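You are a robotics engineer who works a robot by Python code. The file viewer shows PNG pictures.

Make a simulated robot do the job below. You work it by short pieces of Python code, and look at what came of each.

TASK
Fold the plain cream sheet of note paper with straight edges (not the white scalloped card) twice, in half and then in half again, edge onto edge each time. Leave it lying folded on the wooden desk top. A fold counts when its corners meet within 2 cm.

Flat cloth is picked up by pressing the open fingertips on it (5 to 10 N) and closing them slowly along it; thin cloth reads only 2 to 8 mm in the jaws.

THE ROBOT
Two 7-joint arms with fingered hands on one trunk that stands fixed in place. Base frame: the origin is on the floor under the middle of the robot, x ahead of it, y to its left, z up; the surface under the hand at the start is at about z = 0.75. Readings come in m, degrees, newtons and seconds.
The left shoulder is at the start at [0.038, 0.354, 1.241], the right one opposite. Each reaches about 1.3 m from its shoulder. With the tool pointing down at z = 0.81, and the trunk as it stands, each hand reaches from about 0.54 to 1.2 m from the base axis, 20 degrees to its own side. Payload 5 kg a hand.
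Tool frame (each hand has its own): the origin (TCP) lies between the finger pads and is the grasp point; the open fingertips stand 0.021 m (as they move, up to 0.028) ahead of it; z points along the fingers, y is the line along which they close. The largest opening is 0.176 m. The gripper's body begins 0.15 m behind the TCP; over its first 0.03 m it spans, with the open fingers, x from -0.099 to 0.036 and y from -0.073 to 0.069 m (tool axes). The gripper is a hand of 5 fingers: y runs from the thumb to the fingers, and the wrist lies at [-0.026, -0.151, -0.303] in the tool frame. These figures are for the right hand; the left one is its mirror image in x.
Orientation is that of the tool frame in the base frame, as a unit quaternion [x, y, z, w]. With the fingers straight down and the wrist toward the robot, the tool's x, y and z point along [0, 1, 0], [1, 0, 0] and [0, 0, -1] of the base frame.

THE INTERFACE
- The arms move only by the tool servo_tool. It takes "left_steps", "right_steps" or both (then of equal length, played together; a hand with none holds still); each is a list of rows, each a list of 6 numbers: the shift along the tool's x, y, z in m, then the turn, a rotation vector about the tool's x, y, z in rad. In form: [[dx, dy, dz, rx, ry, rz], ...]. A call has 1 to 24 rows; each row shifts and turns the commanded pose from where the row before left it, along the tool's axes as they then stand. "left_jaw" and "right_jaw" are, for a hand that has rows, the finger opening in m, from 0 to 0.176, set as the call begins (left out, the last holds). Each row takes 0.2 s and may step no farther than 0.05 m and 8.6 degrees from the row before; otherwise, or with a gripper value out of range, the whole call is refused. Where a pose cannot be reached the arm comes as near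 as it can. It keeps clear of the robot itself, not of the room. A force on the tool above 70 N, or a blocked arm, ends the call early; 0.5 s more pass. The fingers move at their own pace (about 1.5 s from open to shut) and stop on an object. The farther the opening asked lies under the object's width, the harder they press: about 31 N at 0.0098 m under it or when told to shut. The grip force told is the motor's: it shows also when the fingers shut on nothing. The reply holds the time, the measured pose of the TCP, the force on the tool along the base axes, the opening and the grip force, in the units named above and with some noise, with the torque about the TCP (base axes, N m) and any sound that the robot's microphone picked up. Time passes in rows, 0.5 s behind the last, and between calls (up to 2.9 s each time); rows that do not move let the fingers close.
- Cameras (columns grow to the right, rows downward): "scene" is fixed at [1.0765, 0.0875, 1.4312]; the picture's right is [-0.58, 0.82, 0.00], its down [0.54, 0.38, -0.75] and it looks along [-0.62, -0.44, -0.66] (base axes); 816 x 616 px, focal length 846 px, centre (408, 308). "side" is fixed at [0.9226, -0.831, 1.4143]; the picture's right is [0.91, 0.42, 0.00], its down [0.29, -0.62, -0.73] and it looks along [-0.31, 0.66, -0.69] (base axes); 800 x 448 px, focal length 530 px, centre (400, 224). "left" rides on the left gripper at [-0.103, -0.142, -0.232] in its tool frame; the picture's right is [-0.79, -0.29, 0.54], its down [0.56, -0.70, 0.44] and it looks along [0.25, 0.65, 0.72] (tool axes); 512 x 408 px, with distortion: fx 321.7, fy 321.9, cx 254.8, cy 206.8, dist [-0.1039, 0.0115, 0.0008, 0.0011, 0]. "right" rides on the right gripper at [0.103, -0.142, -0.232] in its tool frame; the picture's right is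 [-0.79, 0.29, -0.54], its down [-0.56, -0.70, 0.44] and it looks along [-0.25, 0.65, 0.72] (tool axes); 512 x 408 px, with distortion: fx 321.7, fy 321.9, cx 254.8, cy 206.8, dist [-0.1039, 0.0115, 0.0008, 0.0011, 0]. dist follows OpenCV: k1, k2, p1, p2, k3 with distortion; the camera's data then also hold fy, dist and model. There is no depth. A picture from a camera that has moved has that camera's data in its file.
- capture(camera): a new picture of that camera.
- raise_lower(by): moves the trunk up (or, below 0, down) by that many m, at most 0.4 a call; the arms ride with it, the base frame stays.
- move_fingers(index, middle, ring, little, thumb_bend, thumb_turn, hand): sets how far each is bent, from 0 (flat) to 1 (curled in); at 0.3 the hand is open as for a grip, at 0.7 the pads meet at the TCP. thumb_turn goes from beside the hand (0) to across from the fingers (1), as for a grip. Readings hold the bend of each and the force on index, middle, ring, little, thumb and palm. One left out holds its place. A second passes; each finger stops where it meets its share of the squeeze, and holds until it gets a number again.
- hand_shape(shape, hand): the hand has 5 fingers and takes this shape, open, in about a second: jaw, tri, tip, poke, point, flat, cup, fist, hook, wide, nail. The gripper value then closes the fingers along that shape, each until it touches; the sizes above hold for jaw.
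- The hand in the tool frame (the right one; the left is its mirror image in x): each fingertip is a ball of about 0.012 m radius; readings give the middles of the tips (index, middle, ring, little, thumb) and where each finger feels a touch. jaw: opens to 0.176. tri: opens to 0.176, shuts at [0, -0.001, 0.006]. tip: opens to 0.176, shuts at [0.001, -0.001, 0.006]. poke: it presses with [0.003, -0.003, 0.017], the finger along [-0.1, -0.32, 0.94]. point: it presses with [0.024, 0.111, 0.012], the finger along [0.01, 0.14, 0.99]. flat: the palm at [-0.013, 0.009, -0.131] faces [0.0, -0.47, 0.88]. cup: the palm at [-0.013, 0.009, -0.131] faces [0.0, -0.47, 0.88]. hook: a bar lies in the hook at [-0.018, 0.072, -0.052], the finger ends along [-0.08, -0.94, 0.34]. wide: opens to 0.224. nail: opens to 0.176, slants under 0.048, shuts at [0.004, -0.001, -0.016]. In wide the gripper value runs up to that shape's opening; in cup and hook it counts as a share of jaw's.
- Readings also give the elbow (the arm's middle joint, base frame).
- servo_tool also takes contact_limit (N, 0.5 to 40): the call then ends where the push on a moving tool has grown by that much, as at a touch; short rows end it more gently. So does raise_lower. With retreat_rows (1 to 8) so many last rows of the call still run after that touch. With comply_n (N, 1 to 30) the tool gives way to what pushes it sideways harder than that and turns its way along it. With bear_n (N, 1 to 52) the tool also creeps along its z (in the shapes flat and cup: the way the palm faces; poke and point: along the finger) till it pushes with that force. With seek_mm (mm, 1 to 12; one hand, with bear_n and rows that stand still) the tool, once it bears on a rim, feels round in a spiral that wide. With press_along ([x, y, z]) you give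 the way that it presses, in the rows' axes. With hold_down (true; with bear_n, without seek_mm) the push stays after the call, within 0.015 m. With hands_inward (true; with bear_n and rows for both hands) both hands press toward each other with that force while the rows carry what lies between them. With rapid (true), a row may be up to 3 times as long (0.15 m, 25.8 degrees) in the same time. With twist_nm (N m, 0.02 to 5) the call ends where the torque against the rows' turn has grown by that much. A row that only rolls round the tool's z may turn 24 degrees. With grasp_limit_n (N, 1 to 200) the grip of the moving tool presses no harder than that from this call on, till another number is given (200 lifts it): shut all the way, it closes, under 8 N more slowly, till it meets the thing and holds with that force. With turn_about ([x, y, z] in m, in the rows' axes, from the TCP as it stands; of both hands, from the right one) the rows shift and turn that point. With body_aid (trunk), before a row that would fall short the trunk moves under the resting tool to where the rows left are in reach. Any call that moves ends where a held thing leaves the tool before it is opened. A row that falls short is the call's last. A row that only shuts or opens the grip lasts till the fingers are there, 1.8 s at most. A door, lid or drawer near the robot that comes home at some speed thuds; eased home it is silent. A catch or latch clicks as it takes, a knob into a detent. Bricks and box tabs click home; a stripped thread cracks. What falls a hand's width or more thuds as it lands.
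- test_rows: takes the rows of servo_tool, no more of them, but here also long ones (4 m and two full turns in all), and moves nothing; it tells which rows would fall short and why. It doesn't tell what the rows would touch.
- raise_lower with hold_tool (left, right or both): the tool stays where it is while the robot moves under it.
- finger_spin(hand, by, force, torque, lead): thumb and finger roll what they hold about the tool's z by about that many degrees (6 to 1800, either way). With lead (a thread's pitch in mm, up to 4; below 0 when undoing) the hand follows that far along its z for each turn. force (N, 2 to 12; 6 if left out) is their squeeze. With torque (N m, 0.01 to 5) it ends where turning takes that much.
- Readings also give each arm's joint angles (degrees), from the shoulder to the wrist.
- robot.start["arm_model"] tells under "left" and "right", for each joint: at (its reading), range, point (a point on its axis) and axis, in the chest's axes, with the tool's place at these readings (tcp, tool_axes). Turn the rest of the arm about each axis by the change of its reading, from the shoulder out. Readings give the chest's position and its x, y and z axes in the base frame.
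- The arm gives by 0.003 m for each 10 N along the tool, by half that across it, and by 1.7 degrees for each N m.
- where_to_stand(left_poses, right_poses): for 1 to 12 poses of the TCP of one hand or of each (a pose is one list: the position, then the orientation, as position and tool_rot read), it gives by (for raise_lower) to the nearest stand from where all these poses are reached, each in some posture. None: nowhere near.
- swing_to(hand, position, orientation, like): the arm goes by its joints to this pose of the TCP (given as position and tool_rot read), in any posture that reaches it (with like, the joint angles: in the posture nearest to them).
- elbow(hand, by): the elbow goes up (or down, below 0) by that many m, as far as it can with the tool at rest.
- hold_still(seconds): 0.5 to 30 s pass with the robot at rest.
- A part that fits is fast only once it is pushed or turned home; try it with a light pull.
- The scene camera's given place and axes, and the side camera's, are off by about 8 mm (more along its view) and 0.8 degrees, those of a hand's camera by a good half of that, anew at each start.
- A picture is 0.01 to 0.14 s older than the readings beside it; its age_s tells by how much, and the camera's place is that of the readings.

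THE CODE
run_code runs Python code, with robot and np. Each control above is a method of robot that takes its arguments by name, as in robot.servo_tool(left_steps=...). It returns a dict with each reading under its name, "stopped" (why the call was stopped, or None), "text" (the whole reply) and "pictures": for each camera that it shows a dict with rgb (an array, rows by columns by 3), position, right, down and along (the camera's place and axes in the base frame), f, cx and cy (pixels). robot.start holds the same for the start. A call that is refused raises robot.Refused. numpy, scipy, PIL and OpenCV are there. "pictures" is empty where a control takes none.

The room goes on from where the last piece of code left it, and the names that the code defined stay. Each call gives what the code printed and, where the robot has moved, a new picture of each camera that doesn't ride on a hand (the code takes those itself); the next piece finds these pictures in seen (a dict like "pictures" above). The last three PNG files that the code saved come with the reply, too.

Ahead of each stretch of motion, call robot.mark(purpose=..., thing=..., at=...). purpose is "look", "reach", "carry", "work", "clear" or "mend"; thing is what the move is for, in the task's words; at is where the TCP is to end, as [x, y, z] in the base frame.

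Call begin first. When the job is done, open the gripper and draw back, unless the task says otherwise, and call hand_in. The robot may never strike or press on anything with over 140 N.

Request:
begin()

```text
The code runs in /workdir/runs/start0.
t: 0.0
left_position: [0.7388, 0.046, 0.9798]
left_tool_rot: [0.707, 0.707, 0.0, 0.0]
left_wrist_force: [0.1, -0.6, -0.5]
left_ft_torque: [-0.01, 0.01, 0.02]
left_gripper_width: 0.1756
left_grasp_force: 0.1
left_shape: jaw
left_bend: [0.3, 0.3, 0.3, 0.3, 0.3, 0.97]
left_finger forces: [0.0, 0.0, 0.0, 0.0, 0.0, 0.0]
left_fingertips: [[-0.0115, 0.1006, 0.006], [0.0186, 0.0993, 0.0062], [0.0476, 0.1013, -0.0002], [0.0747, 0.0981, -0.0318], [0.0004, -0.1009, 0.0043]]
left_joint angles: [89.7, 24.0, -79.2, 111.1, 51.6, -95.8, 81.4]
left_elbow: [0.5077, 0.5214, 1.2132]
right_position: [0.5745, -0.6159, 0.8991]
right_tool_rot: [0.708, 0.706, 0.001, -0.002]
right_wrist_force: [-0.1, -0.2, 0.1]
right_ft_torque: [0.0, -0.01, -0.01]
right_gripper_width: 0.1756
right_grasp_force: 0.1
right_shape: jaw
right_bend: [0.3, 0.3, 0.3, 0.3, 0.3, 0.97]
right_finger forces: [0.0, 0.0, 0.1, 0.1, 0.0, 0.1]
right_fingertips: [[0.011, 0.0995, 0.0057], [-0.0187, 0.0998, 0.0076], [-0.0482, 0.1011, 0.0009], [-0.0752, 0.0984, -0.0322], [-0.0002, -0.1011, 0.0041]]
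right_joint angles: [20.4, 109.2, -32.9, 130.5, 63.3, -37.4, 52.0]
right_elbow: [0.0266, -0.8319, 1.387]
trunk travel left (down, up): [-0.4, 0.401]
chest position: [0.0351, -0.0001, 1.2418]
chest axes: [[0.9964, -0.0002, -0.0844], [0.0002, 1.0, 0.0], [0.0844, 0.0, 0.9964]]
at 0 s; pictures: scene, side
```

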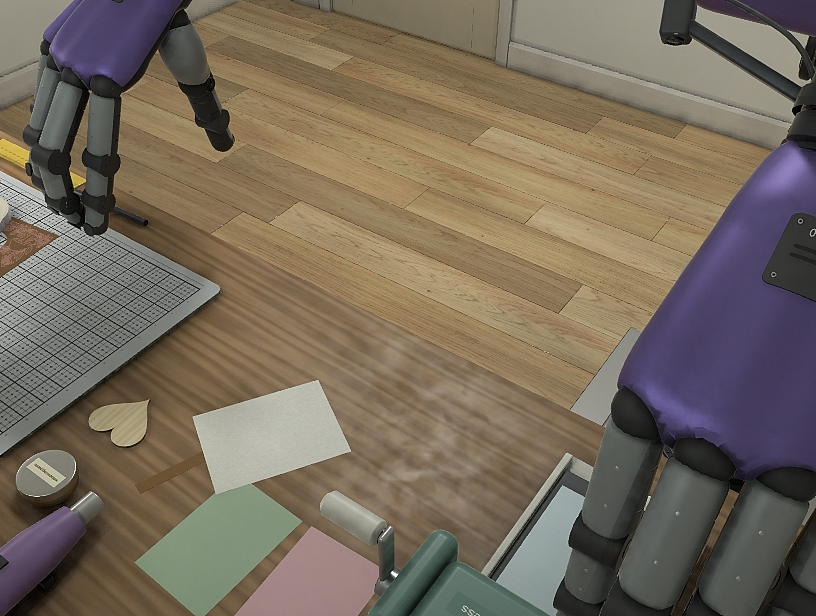

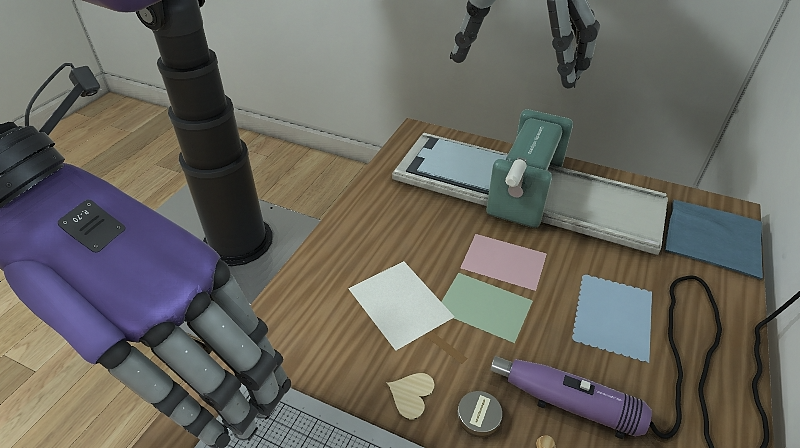

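```python
from PIL import Image
import json
S=robot.start
print(S.keys())
for k,p in S['pictures'].items():
    print(k,{a:b for a,b in p.items() if a!='rgb'})
    Image.fromarray(p['rgb']).save(f'{k}0.png')
print(S['arm_model'])
im=Image.fromarray(S['pictures']['scene']['rgb']).crop((100,330,420,616)).resize((1280,1144),Image.BICUBIC);im.save('a.png')
im=Image.fromarray(S['pictures']['side']['rgb']).crop((320,220,560,400)).resize((1200,900),Image.BICUBIC);im.save('b.png')
import os;print(os.getcwd())
```

```text
dict_keys(['stopped', 'text', 't', 'left_position', 'left_tool_rot', 'left_wrist_force', 'left_ft_torque', 'left_gripper_width', 'left_grasp_force', 'left_shape', 'left_bend', 'left_finger forces', 'left_fingertips', 'left_joint angles', 'left_elbow', 'right_position', 'right_tool_rot', 'right_wrist_force', 'right_ft_torque', 'right_gripper_width', 'right_grasp_force', 'right_shape', 'right_bend', 'right_finger forces', 'right_fingertips', 'right_joint angles', 'right_elbow', 'trunk travel left (down, up)', 'chest position', 'chest axes', 'pictures', 'arm_model'])
scene {'position': array([1.0765, 0.0875, 1.4312]), 'right': array([-0.5773,  0.8165,  0.    ]), 'down': array([ 0.5361,  0.379 , -0.7543]), 'along': array([-0.6159, -0.4355, -0.6565]), 'f': 846.2, 'cx': 408.0, 'cy': 308.0, 'age_s': 0.037}
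right {'position': array([ 0.4327, -0.5136,  1.1315]), 'right': array([ 0.2861, -0.795 ,  0.5349]), 'down': array([-0.7055, -0.5525, -0.4439]), 'along': array([ 0.6484, -0.2504, -0.7189]), 'f': 321.7, 'cx': 254.8, 'cy': 206.8, 'fy': 321.9, 'dist': array([-0.1039,  0.0115,  0.0008,  0.0011,  0.    ]), 'model': 'radial', 'age_s': 0.041}
left {'position': array([ 0.597 , -0.057 ,  1.2116]), 'right': array([-0.2876, -0.7905, -0.5407]), 'down': array([-0.7029,  0.5577, -0.4416]), 'along': array([ 0.6506,  0.2531, -0.7161]), 'f': 321.7, 'cx': 254.8, 'cy': 206.8, 'fy': 321.9, 'dist': array([-0.1039,  0.0115,  0.0008,  0.0011,  0.    ]), 'model': 'radial', 'age_s': 0.035}
side {'position': array([ 0.9226, -0.831 ,  1.4143]), 'right': array([0.9067, 0.4219, 0.    ]), 'down': array([ 0.2893, -0.6217, -0.7278]), 'along': array([-0.3071,  0.6599, -0.6858]), 'f': 529.6, 'cx': 400.0, 'cy': 224.0, 'age_s': 0.03}
{'left': {'at': [89.73, 23.96, -79.18, 111.15, 51.63, -95.83, 81.4], 'range': [[-66.0, 170.0], [-23.0, 147.0], [-147.0, 147.0], [2.0, 144.0], [-164.0, 164.0], [-115.0, 115.0], [-172.0, 172.0]], 'point': [[0.0023, 0.2684, -0.0006], [0.0023, 0.3542, -0.0006], [0.1391, 0.415, 0.0007], [0.473, 0.5239, 0.0108], [0.5156, 0.3809, 0.0396], [0.5283, 0.0727, 0.0946], [0.5656, 0.0727, 0.0541]], 'axis': [[0.0, -1.0, 0.0], [-0.0096, 0.0, 1.0], [-0.9138, -0.4061, -0.0088], [0.0857, -0.1716, -0.9814], [-0.0406, 0.9836, -0.1755], [-0.7273, -0.1496, -0.6699], [-0.6775, 0.0, 0.7355]], 'slides': [False, False, False, False, False, False, False], 'tcp': [0.7081, 0.0464, -0.1918], 'tool_axes': [[-0.0001, 1.0, -0.0001], [0.9951, 0.0001, 0.0984], [0.0984, -0.0001, -0.9951]]}, 'right': {'at': [20.42, 109.22, -32.87, 130.5, 63.27, -37.41, 51.97], 'range': [[-66.0, 170.0], [-23.0, 147.0], [-147.0, 147.0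], [2.0, 144.0], [-164.0, 164.0], [-115.0, 115.0], [-172.0, 172.0]], 'point': [[0.0023, -0.2683, -0.0006], [0.0023, -0.3541, -0.0006], [-0.0156, -0.4955, 0.0454], [-0.0217, -0.832, 0.1463], [0.1181, -0.7923, 0.1019], [0.3731, -0.6427, -0.0019], [0.4103, -0.6426, -0.0425]], 'axis': [[0.0, -1.0, 0.0], [-0.9321, 0.0, -0.3623], [-0.1193, -0.9442, 0.3069], [0.2185, 0.2766, 0.9358], [0.8139, 0.4774, -0.3311], [0.5791, -0.6205, 0.5288], [0.675, 0.0012, -0.7378]], 'slides': [False, False, False, False, False, False, False], 'tcp': [0.5521, -0.6157, -0.2887], 'tool_axes': [[0.0033, 1.0, 0.0046], [0.9955, -0.0037, 0.0951], [0.0951, 0.0043, -0.9955]]}}
/workdir/runs/start0
at 0 s; pictures: side0.png, a.png, b.png
```

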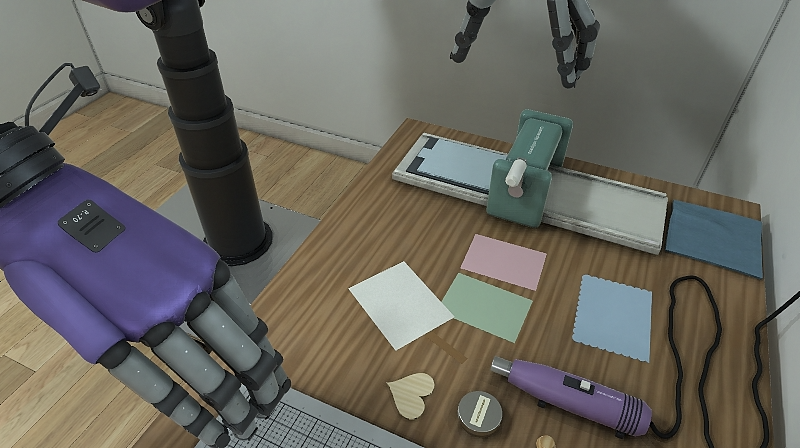

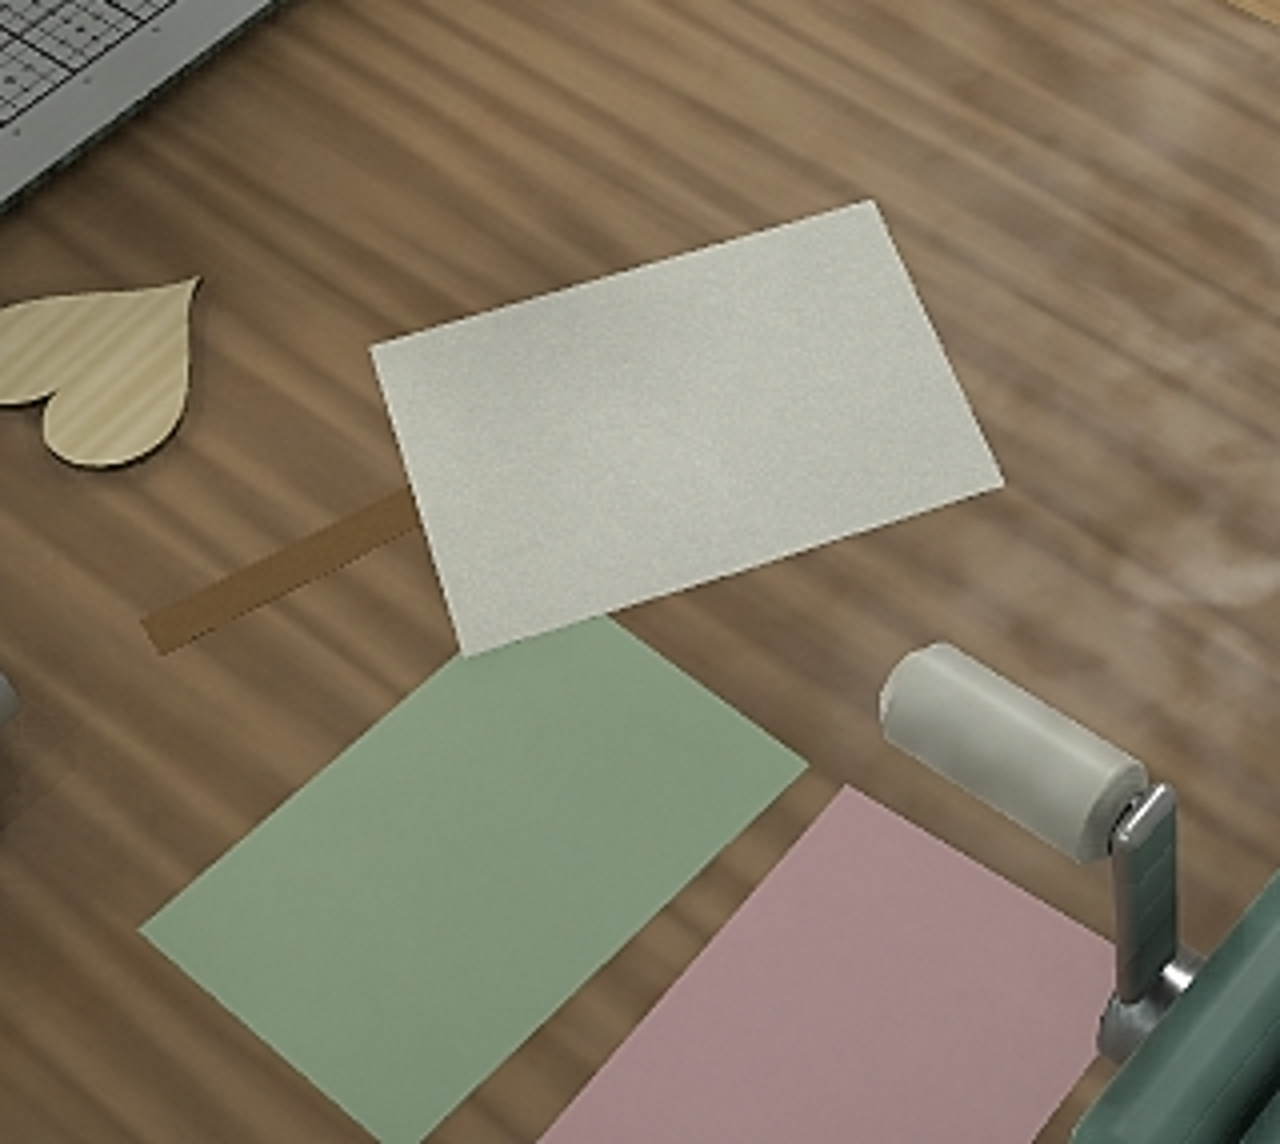

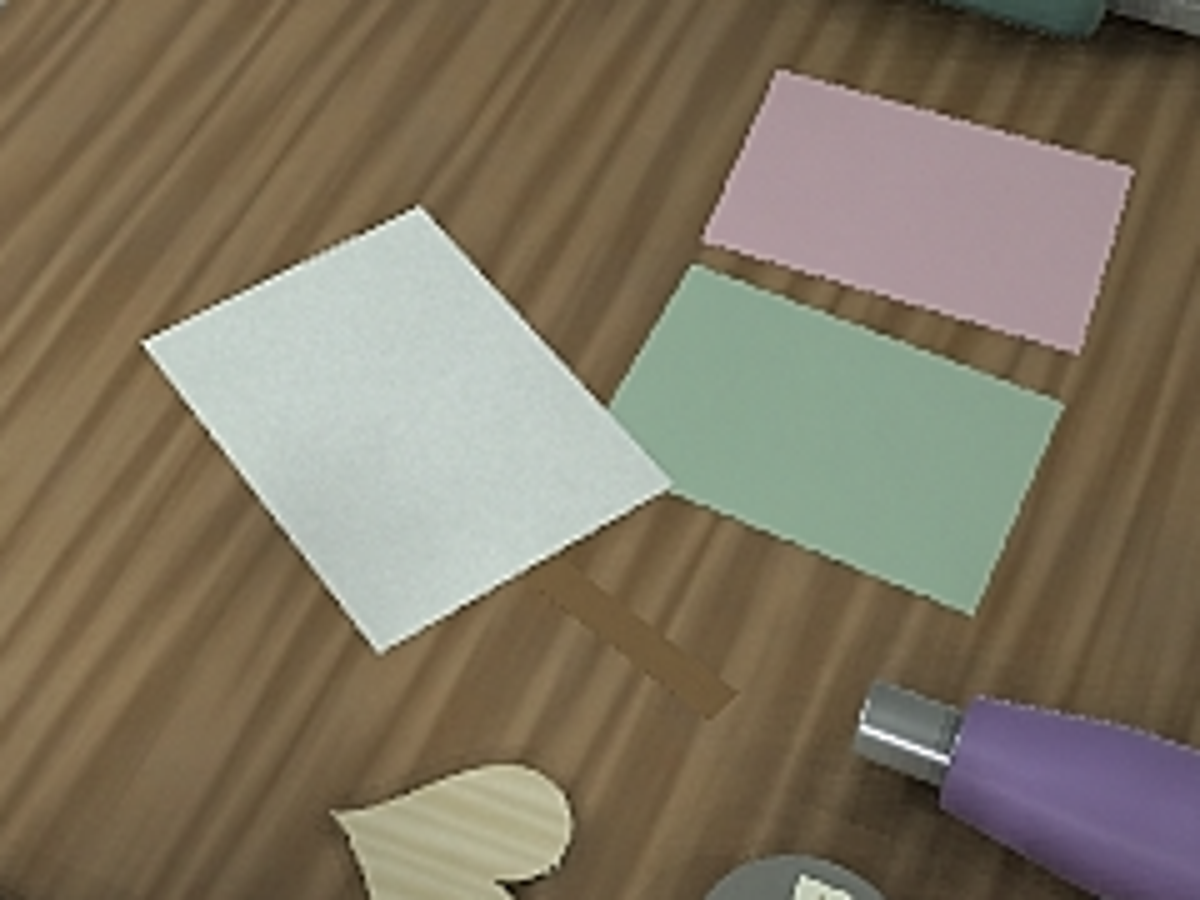

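```python
import cv2
from scipy.spatial.transform import Rotation as Rot
np.set_printoptions(precision=4,suppress=True,linewidth=160)
def ray(p,u,v):
    if 'dist' in p:
        K=np.array([[p['f'],0,p['cx']],[0,p['fy'],p['cy']],[0,0,1]])
        x,y=cv2.undistortPoints(np.array([[[u,v]]],float),K,np.array(p['dist']))[0,0]
    else:
        x,y=(u-p['cx'])/p['f'],(v-p['cy'])/p['f']
    d=np.array(p['along'])+x*np.array(p['right'])+y*np.array(p['down'])
    return np.array(p['position']),d/np.linalg.norm(d)
def bp(p,u,v,z=0.75):
    o,d=ray(p,u,v);return o+d*(z-o[2])/d[2]
def proj(p,X):
    X=np.atleast_2d(X)-np.array(p['position'])
    c=np.stack([X@p['right'],X@p['down'],X@p['along']],1)
    if 'dist' in p:
        K=np.array([[p['f'],0,p['cx']],[0,p['fy'],p['cy']],[0,0,1]])
        return cv2.projectPoints(c,np.zeros(3),np.zeros(3),K,np.array(p['dist']))[0][:,0]
    return np.stack([p['cx']+p['f']*c[:,0]/c[:,2],p['cy']+p['f']*c[:,1]/c[:,2]],1)
def tri(obs):
    A=np.zeros((3,3));b=np.zeros(3)
    for p,u,v in obs:
        o,d=ray(p,u,v);M=np.eye(3)-np.outer(d,d);A+=M;b+=M@o
    X=np.linalg.solve(A,b)
    return X,[np.linalg.norm(np.cross(X-ray(p,u,v)[0],ray(p,u,v)[1])) for p,u,v in obs]
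P0=S['pictures']
sc=[(100+x/4,330+y/4) for x,y in [(873,199),(1005,485),(465,658),(370,347)]]
sd=[(320+x/5,220+y/5) for x,y in [(140,343),(420,204),(673,486),(380,655)]]
for a,b in zip(sc,sd):
    print(bp(P0['scene'],*a),bp(P0['side'],*b),tri([(P0['scene'],*a),(P0['side'],*b)]))
print('edge',[bp(P0['scene'],*a) for a in [(152,210),(380,313),(570,413)]],[bp(P0['side'],*a) for a in [(407,119),(253,305),(762,205)]])
Image.fromarray(P0['left']['rgb']).resize((1024,816),Image.BICUBIC).save('a.png')
Image.fromarray(P0['right']['rgb']).resize((1024,816),Image.BICUBIC).save('b.png')
```

```text
[ 0.595  -0.3758  0.75  ] [ 0.6131 -0.3656  0.75  ] (array([ 0.6097, -0.3684,  0.7589]), [np.float64(0.006959657905038808), np.float64(0.006959657905038797)])
[ 0.654  -0.2826  0.75  ] [ 0.6699 -0.2718  0.75  ] (array([ 0.6671, -0.2767,  0.7598]), [np.float64(0.006138419872105048), np.float64(0.006138419872105317)])
[ 0.7727 -0.3571  0.75  ] [ 0.7898 -0.3462  0.75  ] (array([ 0.7847, -0.3505,  0.7597]), [np.float64(0.0070932631405386725), np.float64(0.007093263140538755)])
[ 0.7149 -0.4502  0.75  ] [ 0.7338 -0.439   0.75  ] (array([ 0.7285, -0.4418,  0.7595]), [np.float64(0.007761441912222926), np.float64(0.007761441912223138)])
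edge [array([ 0.4741, -0.7819,  0.75  ]), array([ 0.4647, -0.3869,  0.75  ]), array([ 0.4772, -0.1233,  0.75  ])] [array([0.4902, 0.1366, 0.75  ]), array([ 0.4938, -0.4579,  0.75  ]), array([1.227 , 0.1464, 0.75  ])]
at 0 s; pictures: a.png, b.png
```

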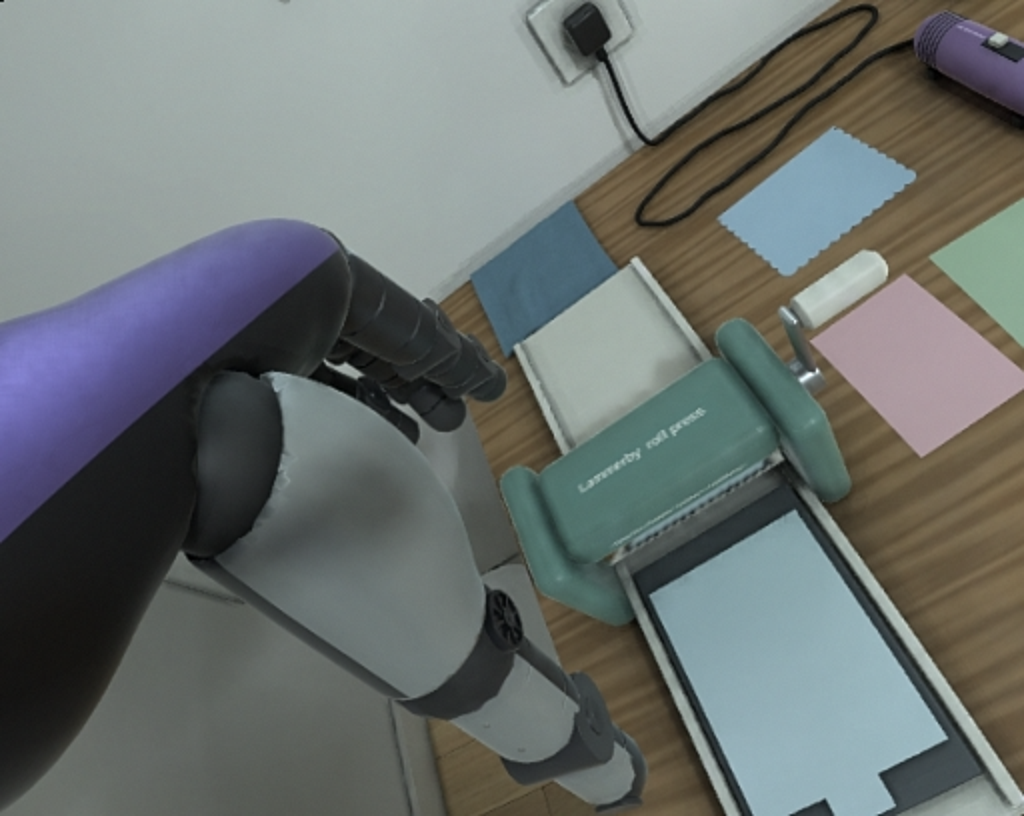

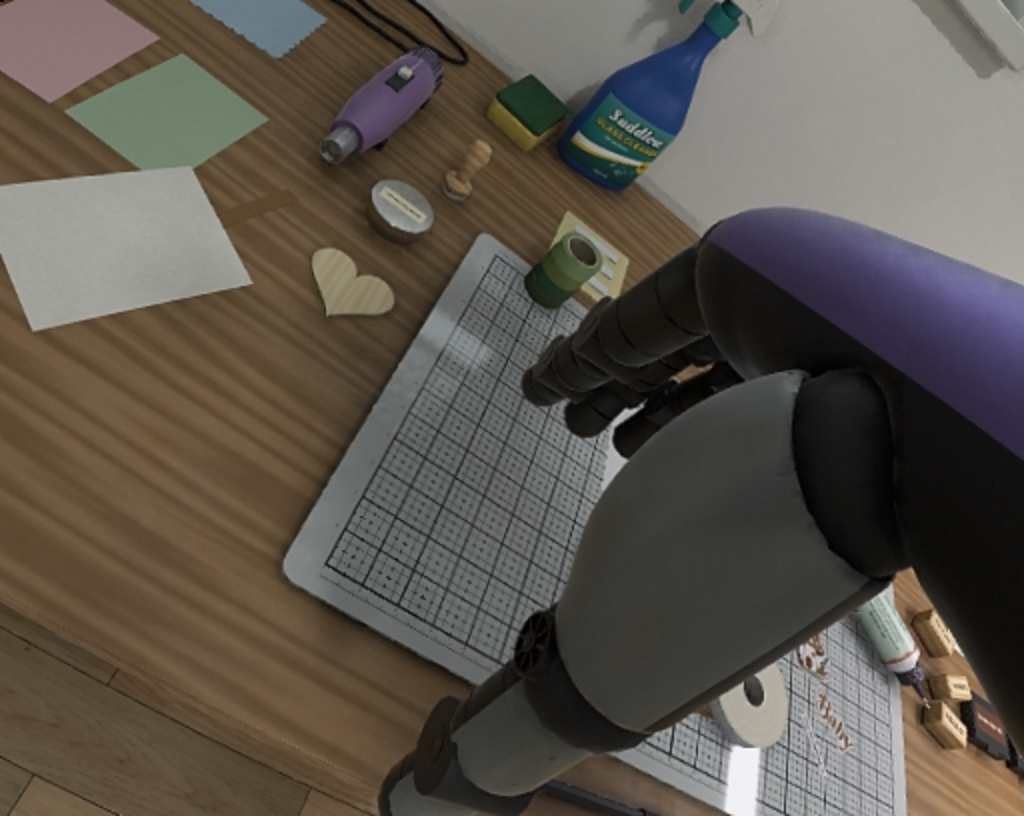

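```python
def pose(r,h):
    return np.array(r[h+'_position']),Rot.from_quat(r[h+'_tool_rot']).as_matrix()
def tips(r,h):
    p,R=pose(r,h);return p+np.array(r[h+'_fingertips'])@R.T
def crop(p,box,s,pts=None,rad=None,name=None,lines=None):
    x0,y0,x1,y1=box
    im=np.array(Image.fromarray(p['rgb']).crop(box).resize((int((x1-x0)*s),int((y1-y0)*s)),Image.BICUBIC)).copy()
    def T(uv): return (int(round((uv[0]+0.5-x0)*s-0.5)),int(round((uv[1]+0.5-y0)*s-0.5)))
    if pts is not None:
        for X in np.atleast_2d(pts):
            uv=proj(p,X)[0]
            cv2.circle(im,T(uv),2,(255,0,0),-1)
            if rad:
                d=(X-p['position'])@p['along']
                cv2.circle(im,T(uv),int(rad*p['f']/d*s),(255,255,0),1)
    if lines is not None:
        for L in lines:
            uv=proj(p,np.array(L))
            for a,b in zip(uv[:-1],uv[1:]): cv2.line(im,T(a),T(b),(0,255,255),1)
    if name: Image.fromarray(im).save(name)
    return im
crop(P0['scene'],(0,60,280,270),4,tips(S,'right'),0.012,'a.png')
crop(P0['side'],(420,0,640,110),5,tips(S,'left'),0.012,'b.png')
crop(P0['side'],(100,280,340,448),5,tips(S,'right'),0.012,'c.png')
```

```text
at 0 s; pictures: a.png, b.png, c.png
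```

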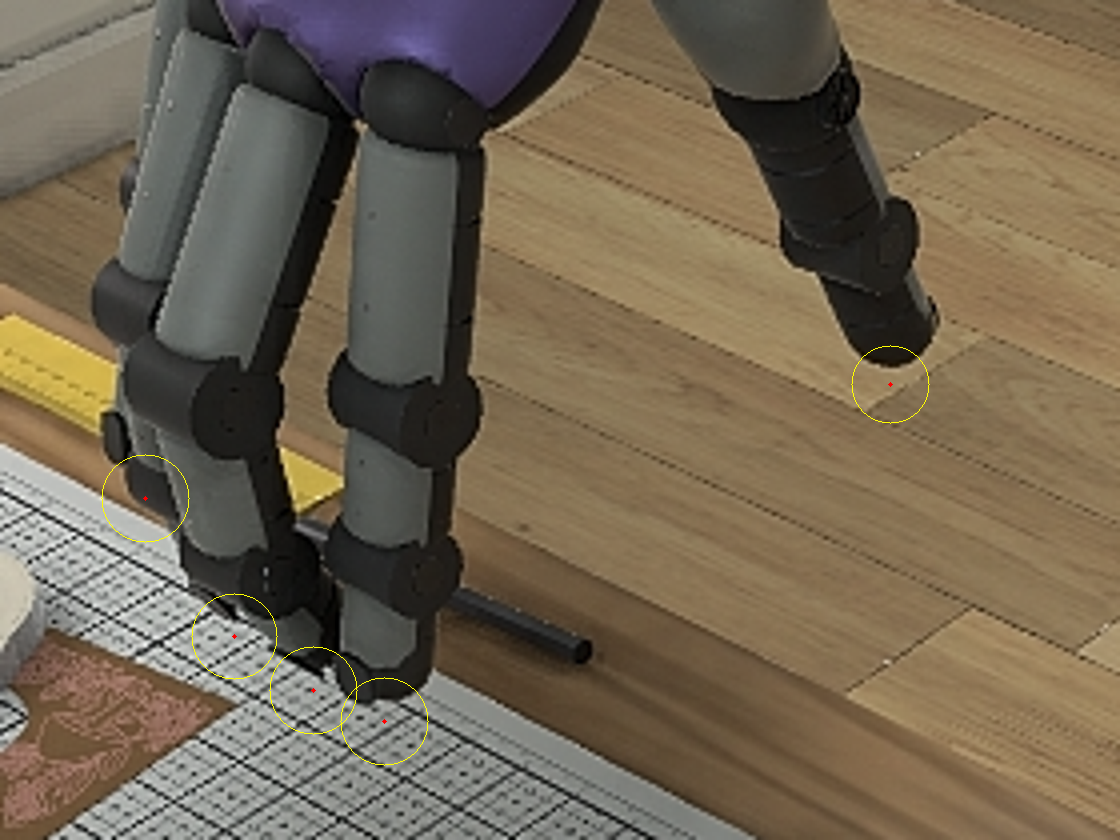

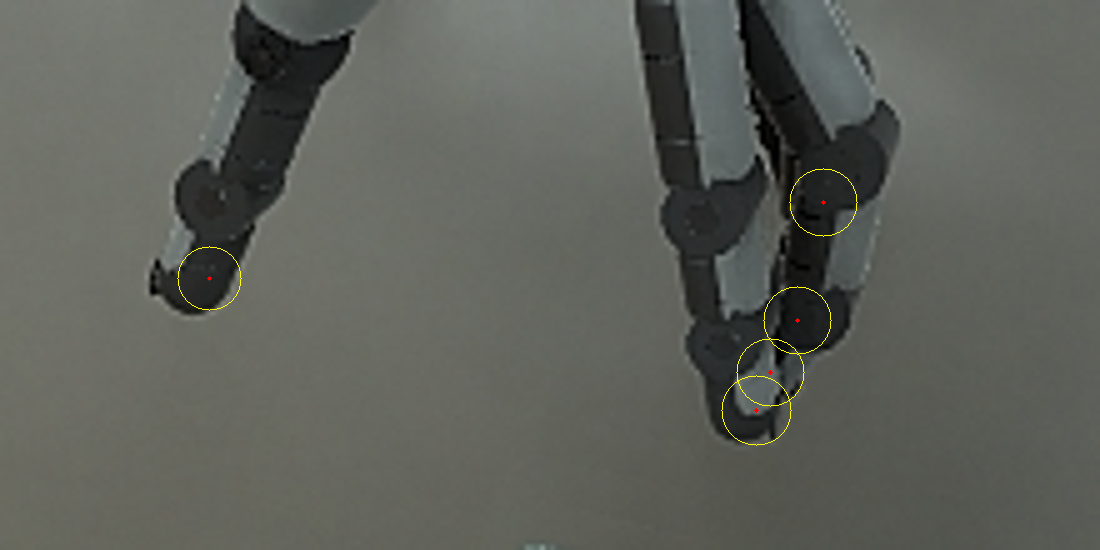

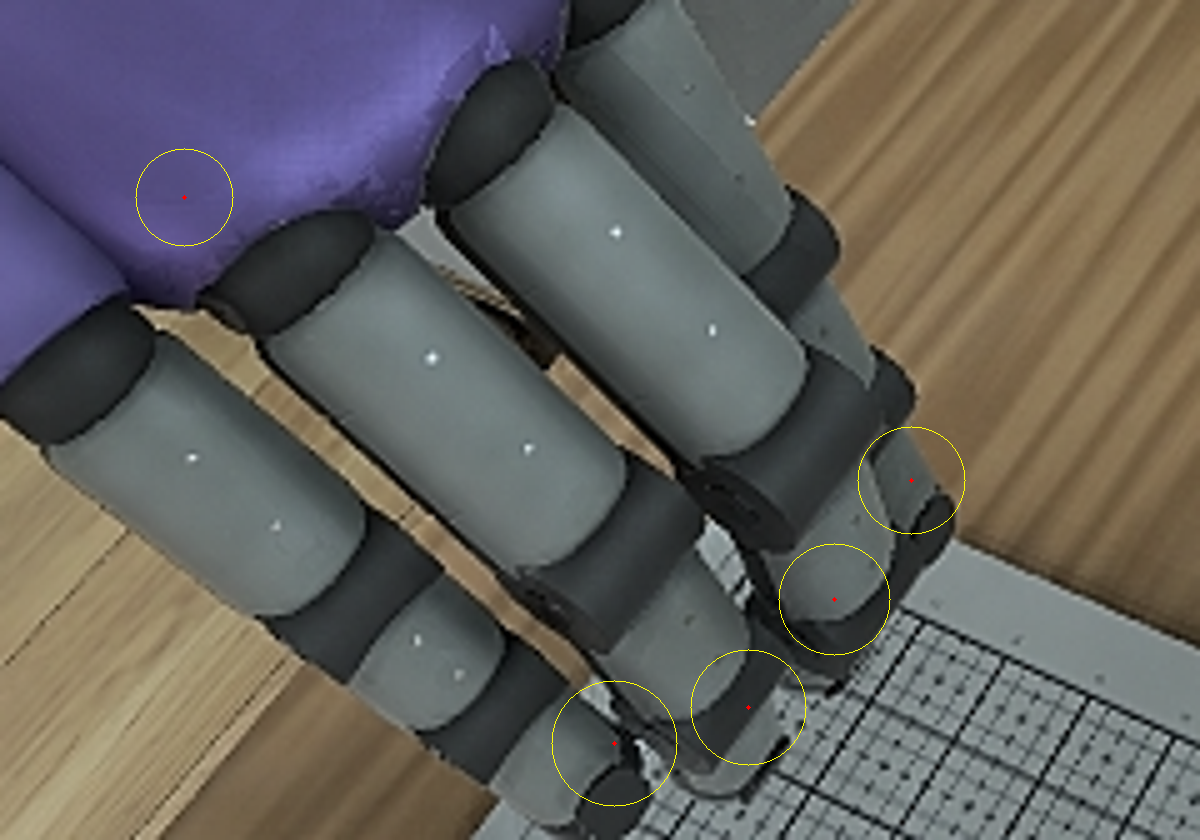

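```python
from scipy.optimize import least_squares
from scipy.ndimage import map_coordinates, gaussian_filter
def edge_fit(p,a,b,w=3,t0=0.12,t1=0.88,n=25):
    img=p['rgb'].astype(float)
    a=np.array(a,float);b=np.array(b,float);d=(b-a)/np.linalg.norm(b-a);nn=np.array([-d[1],d[0]])
    s=np.arange(-w,w+.01,0.25);pts=[]
    for t in np.linspace(t0,t1,n):
        c=a+(b-a)*t;q=c+s[:,None]*nn
        if q.min()<0 or q[:,0].max()>img.shape[1]-1 or q[:,1].max()>img.shape[0]-1: continue
        v=np.stack([map_coordinates(img[...,k],[q[:,1],q[:,0]],order=1) for k in range(3)],1)
        dv=v[-3:].mean(0)-v[:3].mean(0);g=(v-v[:3].mean(0))@dv/(dv@dv)
        i=np.where((g[:-1]<.5)&(g[1:]>=.5))[0]
        if len(i)==0: continue
        i=i[np.argmin(abs(s[i]))];ss=s[i]+0.25*(0.5-g[i])/(g[i+1]-g[i]);pts.append(c+ss*nn)
    pts=np.array(pts)
    for _ in range(2):
        m=pts.mean(0);u=np.linalg.svd(pts-m)[2];r=abs((pts-m)@u[1]);pts=pts[r<=max(0.3,np.percentile(r,80))]
    m=pts.mean(0);u=np.linalg.svd(pts-m)[2]
    return m,u[0]
def isect(l1,l2):
    t=np.linalg.solve(np.stack([l1[1],-l2[1]],1),l2[0]-l1[0]);return l1[0]+t[0]*l1[1]
def corner(p,c,a,b,**k): # corner c with edges toward a and b
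    return isect(edge_fit(p,c,a,t0=0.06,t1=0.6,**k),edge_fit(p,c,b,t0=0.06,t1=0.6,**k))
F={}
def quad(cam,name,pts,use):
    for i in use:
        F.setdefault(f'{name}{i}',{})[cam]=corner(P0[cam],pts[i],pts[i-1],pts[(i+1)%4])
quad('scene','p',[(x-.5,y-.5) for x,y in sc],range(4)); quad('side','p',[(x-.5,y-.5) for x,y in sd],range(4))
quad('right','p',[(16.5,165),(-8,93),(95,83),(126,142)],[0,2,3])
# green: 0 near-left,1 far-left,2 far-right,3 near-right(hidden)
quad('scene','g',[(301.5,521),(200,619),(134,562),(232,476)],[0,2])
quad('side','g',[(458.5,272.5),(532.5,300),(514.5,343),(435,312)],[0,1,2])
quad('right','g',[(32.5,55.5),(90.5,27),(133,60),(78,93)],[0,1,2])
quad('left','g',[(530,180),(464.5,129),(530,90),(600,130)],[1])
# pink: 0 near-left,1 far-left,2 far-right,3 near-right
quad('side','k',[(475,233.5),(546.5,253.5),(535.5,290.5),(460,268)],range(4))
quad('left','k',[(461,228),(405,170.5),(452,136.5),(515,190)],[0,1,2])
quad('right','k',[(-25,10),(35,-18),(79.5,19),(25,50)],[2,3])
quad('scene','k',[(395,575),(300,680),(222,628),(311,526)],[3])
F['h']={'scene':np.array([149.5,399]),'side':np.array([386,382]),'right':np.array([162.5,158])}
F['s0']={'scene':np.array([134.7,484.8]),'side':np.array([461.7,363.5]),'right':np.array([149,100.3])}
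F['s1']={'scene':np.array([139.8,493.7]),'side':np.array([467.4,358.2]),'right':np.array([143.5,93.7])}
for k,v in F.items(): print(k,{c:(np.round(uv,1),bp(P0[c],*uv)[:2].round(4)) for c,uv in v.items()})
tR,tL=tips(S,'right'),tips(S,'left')
crop(P0['right'],(160,140,340,408),4,tR,0.012,'a.png');crop(P0['left'],(160,140,340,408),4,tL,0.012,'b.png')
```

```text
p0 {'scene': (array([317.6, 379.3]), array([ 0.5949, -0.3768])), 'side': (array([347.6, 288. ]), array([ 0.612 , -0.3647])), 'right': (array([ 15.4, 165.3]), array([ 0.6151, -0.3519]))}
p1 {'scene': (array([351. , 450.8]), array([ 0.6536, -0.2832])), 'side': (array([403.5, 260.7]), array([ 0.669 , -0.2719]))}
p2 {'scene': (array([215.4, 493.9]), array([ 0.7726, -0.3583])), 'side': (array([454.4, 316.5]), array([ 0.7891, -0.345 ])), 'right': (array([94.7, 82.4]), array([ 0.7987, -0.3327]))}
p3 {'scene': (array([191.8, 416.2]), array([ 0.7148, -0.4514])), 'side': (array([395.3, 350.3]), array([ 0.7323, -0.4385])), 'right': (array([126.2, 141.4]), array([ 0.7387, -0.4279]))}
g0 {'scene': (array([302.2, 520.5]), array([ 0.747 , -0.2688])), 'side': (array([458., 272.]), array([ 0.7622, -0.2569])), 'right': (array([31.1, 55.1]), array([ 0.7707, -0.2428]))}
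g2 {'scene': (array([133.7, 562.2]), array([ 0.8699, -0.3648])), 'side': (array([514.4, 342.9]), array([ 0.8863, -0.3527])), 'right': (array([134.2,  59.2]), array([ 0.8983, -0.3408]))}
g1 {'side': (array([532.6, 300.1]), array([ 0.8903, -0.2628])), 'right': (array([90.9, 26.1]), array([ 0.9027, -0.249 ])), 'left': (array([462.3, 128.5]), array([ 0.8996, -0.26  ]))}
k0 {'side': (array([475.2, 233.2]), array([ 0.7578, -0.1568])), 'left': (array([460.2, 228.5]), array([ 0.7677, -0.1549]))}
k1 {'side': (array([546.4, 253.1]), array([ 0.8854, -0.1515])), 'left': (array([404.2, 170. ]), array([ 0.8958, -0.1511]))}
k2 {'side': (array([535.5, 290.6]), array([ 0.8895, -0.2416])), 'left': (array([452.1, 136.2]), array([ 0.8985, -0.2405])), 'right': (array([80.1, 18.5]), array([ 0.9024, -0.2269]))}
k3 {'side': (array([459.6, 267.7]), array([ 0.7612, -0.2466])), 'right': (array([24.2, 51.2]), array([ 0.7691, -0.2321])), 'scene': (array([311.2, 525.5]), array([ 0.7464, -0.2582]))}
h {'scene': (array([149.5, 399. ]), array([ 0.7238, -0.5074])), 'side': (array([386, 382]), array([ 0.7425, -0.4902])), 'right': (array([162.5, 158. ]), array([ 0.7515, -0.4827]))}
s0 {'scene': (array([134.7, 484.8]), array([ 0.8109, -0.4313])), 'side': (array([461.7, 363.5]), array([ 0.8278, -0.4182])), 'right': (array([149. , 100.3]), array([ 0.8359, -0.409 ]))}
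s1 {'scene': (array([139.8, 493.7]), array([ 0.8152, -0.4189])), 'side': (array([467.4, 358.2]), array([ 0.8322, -0.4065])), 'right': (array([143.5,  93.7]), array([ 0.841 , -0.3953]))}
at 0 s; pictures: a.png, b.png
```

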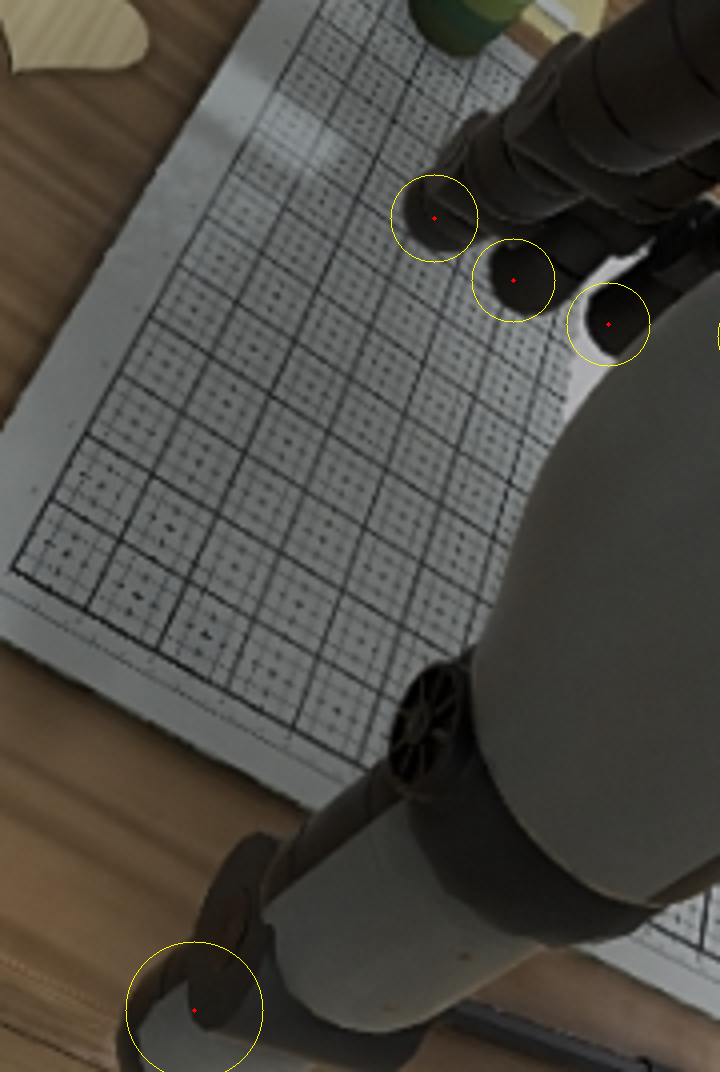

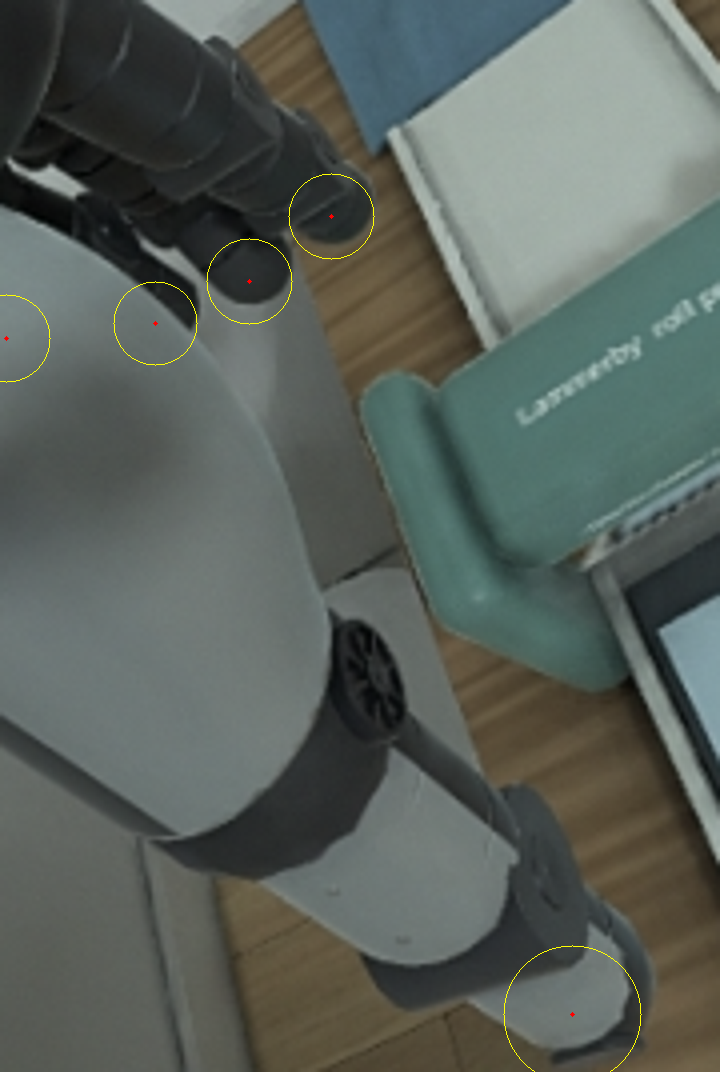

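```python
def fix(p,d):
    q=dict(p);M=np.stack([p['right'],p['down'],p['along']],1)
    q['position']=np.array(p['position'])+M@d[3:6]
    M2=M@Rot.from_rotvec(d[:3]).as_matrix()
    q['right'],q['down'],q['along']=M2.T
    return q
cams=['scene','side','right','left']
def cp(box,s,x,y): return np.array([box[0]+x/s-.5,box[1]+y/s-.5])
known=[('scene',P0['scene'],tR[4],cp((0,60),4,892,326),1.2),('scene',P0['scene'],tR[0],cp((0,60),4,385,658),1.5),
 ('side',P0['side'],tL[4],cp((420,0),5,194,284),1.0),('side',P0['side'],tL[0],cp((420,0),5,743,408),1.0),
 ('side',P0['side'],tR[3],cp((100,280),5,590,790),3),('side',P0['side'],tR[0],cp((100,280),5,900,520),3),
 ('right',P0['right'],tR[0],cp((160,140),4,446,212),1.5),('right',P0['right'],tR[1],cp((160,140),4,528,276),1.5),('right',P0['right'],tR[2],cp((160,140),4,625,318),1.5),('right',P0['right'],tR[4],cp((160,140),4,190,1035),3),
 ('left',P0['left'],tL[0],cp((160,140),4,332,202),1.5),('left',P0['left'],tL[1],cp((160,140),4,250,262),1.5),('left',P0['left'],tL[4],cp((160,140),4,582,992),3)]
obs=[(c,P0[c],k,uv,0.5 if k[0] in 'pgk' else 1.2) for k,v in F.items() for c,uv in v.items()]
ZD=(0.75,0.006)
def solve():
    names=sorted({o[2] for o in obs})
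    x0=np.concatenate([np.zeros(24),[0.75]]+[bp(*[(o[1],*o[3]) for o in obs if o[2]==k][0])[:2] for k in names])
    def res(x):
        D={c:x[6*i:6*i+6] for i,c in enumerate(cams)};z=x[24];r=[[(z-ZD[0])/ZD[1]]]
        for c in cams:
            s=1 if c in('scene','side') else .6
            r.append(D[c]/(s*np.array([.009,.009,.009,.005,.005,.009])))
        for c,p,k,uv,s in obs:
            i=names.index(k);r.append((proj(fix(p,D[c]),[*x[25+2*i:27+2*i],z])[0]-uv)/s)
        for c,p,X,uv,s in known: r.append((proj(fix(p,D[c]),X)[0]-uv)/s)
        return np.concatenate(r)
    o=least_squares(res,x0,loss='soft_l1',f_scale=1.5,x_scale=0.01);x=o.x
    sd_=np.sqrt(np.diag(np.linalg.inv(o.jac.T@o.jac)))
    print('cost',o.cost,len(o.fun),'z',x[24],sd_[24],'xy sd',sd_[25:27])
    return {c:x[6*i:6*i+6] for i,c in enumerate(cams)},x[24],{k:x[25+2*i:27+2*i] for i,k in enumerate(names)},o
D,zd,PT,o=solve();print(D);print(PT);print(o.fun[-26:].round(1))
C0={c:fix(P0[c],D[c]) for c in cams}
pc=np.array([PT[f'p{i}'] for i in range(4)]);print([np.linalg.norm(pc[i]-pc[i-1]) for i in range(4)],np.degrees(np.arctan2(*(pc[2]-pc[1]+pc[3]-pc[0])[::-1])))
def ortho(p,xr,yr,z,res=0.0005):
    xs=np.arange(xr[1],xr[0],-res);ys=np.arange(yr[1],yr[0],-res)
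    X,Y=np.meshgrid(xs,ys,indexing='ij');uv=proj(p,np.stack([X.ravel(),Y.ravel(),np.full(X.size,z)],1)).reshape(*X.shape,2).astype(np.float32)
    im=cv2.remap(p['rgb'],uv[...,0],uv[...,1],cv2.INTER_CUBIC)
    st=0.05 if res>0.0003 else 0.02
    for x in np.arange(np.ceil(xr[0]/st)*st,xr[1],st):
        r=int((xr[1]-x)/res);cv2.line(im,(0,r),(12,r),(255,255,0),1);cv2.putText(im,f'{x:.2f}',(14,r+4),0,0.4,(255,255,0))
        for y in np.arange(np.ceil(yr[0]/st)*st,yr[1],st): cv2.circle(im,(int((yr[1]-y)/res),r),1,(255,0,0),-1)
    for y in np.arange(np.ceil(yr[0]/st)*st,yr[1],st):
        c=int((yr[1]-y)/res);cv2.line(im,(c,0),(c,12),(255,255,0),1);cv2.putText(im,f'{y:.2f}',(c-18,24),0,0.4,(255,255,0))
    return im
for c,n in zip(['scene','side','right'],'abc'):
    Image.fromarray(ortho(C0[c],(0.42,0.95),(-0.72,0.1),zd,0.0007)).save(n+'.png')
```

```text
cost 13.82758920626513 129 z 0.7521367626419961 0.0013394587966170865 xy sd [0.001  0.0013]
{'scene': array([-0.0147,  0.0039, -0.005 , -0.0011,  0.0026, -0.0118]), 'side': array([ 0.0005,  0.0046,  0.0056,  0.0008, -0.0034,  0.0081]), 'right': array([-0.0035, -0.0045, -0.0012, -0.001 ,  0.0005,  0.0106]), 'left': array([-0.0033,  0.004 ,  0.0026, -0.0012,  0.0032, -0.003 ])}
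{'g0': array([ 0.764 , -0.2524]), 'g1': array([ 0.8913, -0.2584]), 'g2': array([ 0.8863, -0.3478]), 'h': array([ 0.7435, -0.4851]), 'k0': array([ 0.7605, -0.1529]), 'k1': array([ 0.8874, -0.1491]), 'k2': array([ 0.8904, -0.238 ]), 'k3': array([ 0.7631, -0.2419]), 'p0': array([ 0.6141, -0.358 ]), 'p1': array([ 0.6715, -0.2662]), 'p2': array([ 0.7901, -0.3403]), 'p3': array([ 0.7332, -0.432 ]), 's0': array([ 0.8279, -0.413 ]), 's1': array([ 0.8323, -0.4006])}
[-0.4  0.2  0.7  0.2 -0.3 -0.7  0.2  0.9 -0.1 -0.2 -0.6 -0.5 -0.1 -0.3 -0.2 -0.2 -0.   0.4  0.6  0.1 -0.1 -0.1 -0.1  0.7 -0.7 -0.8]
[np.float64(0.14012228446496924), np.float64(0.10826590414679188), np.float64(0.1398038711173288), np.float64(0.1078913445773046)] -31.909706843952698
at 0 s; pictures: a.png, b.png, c.png
```

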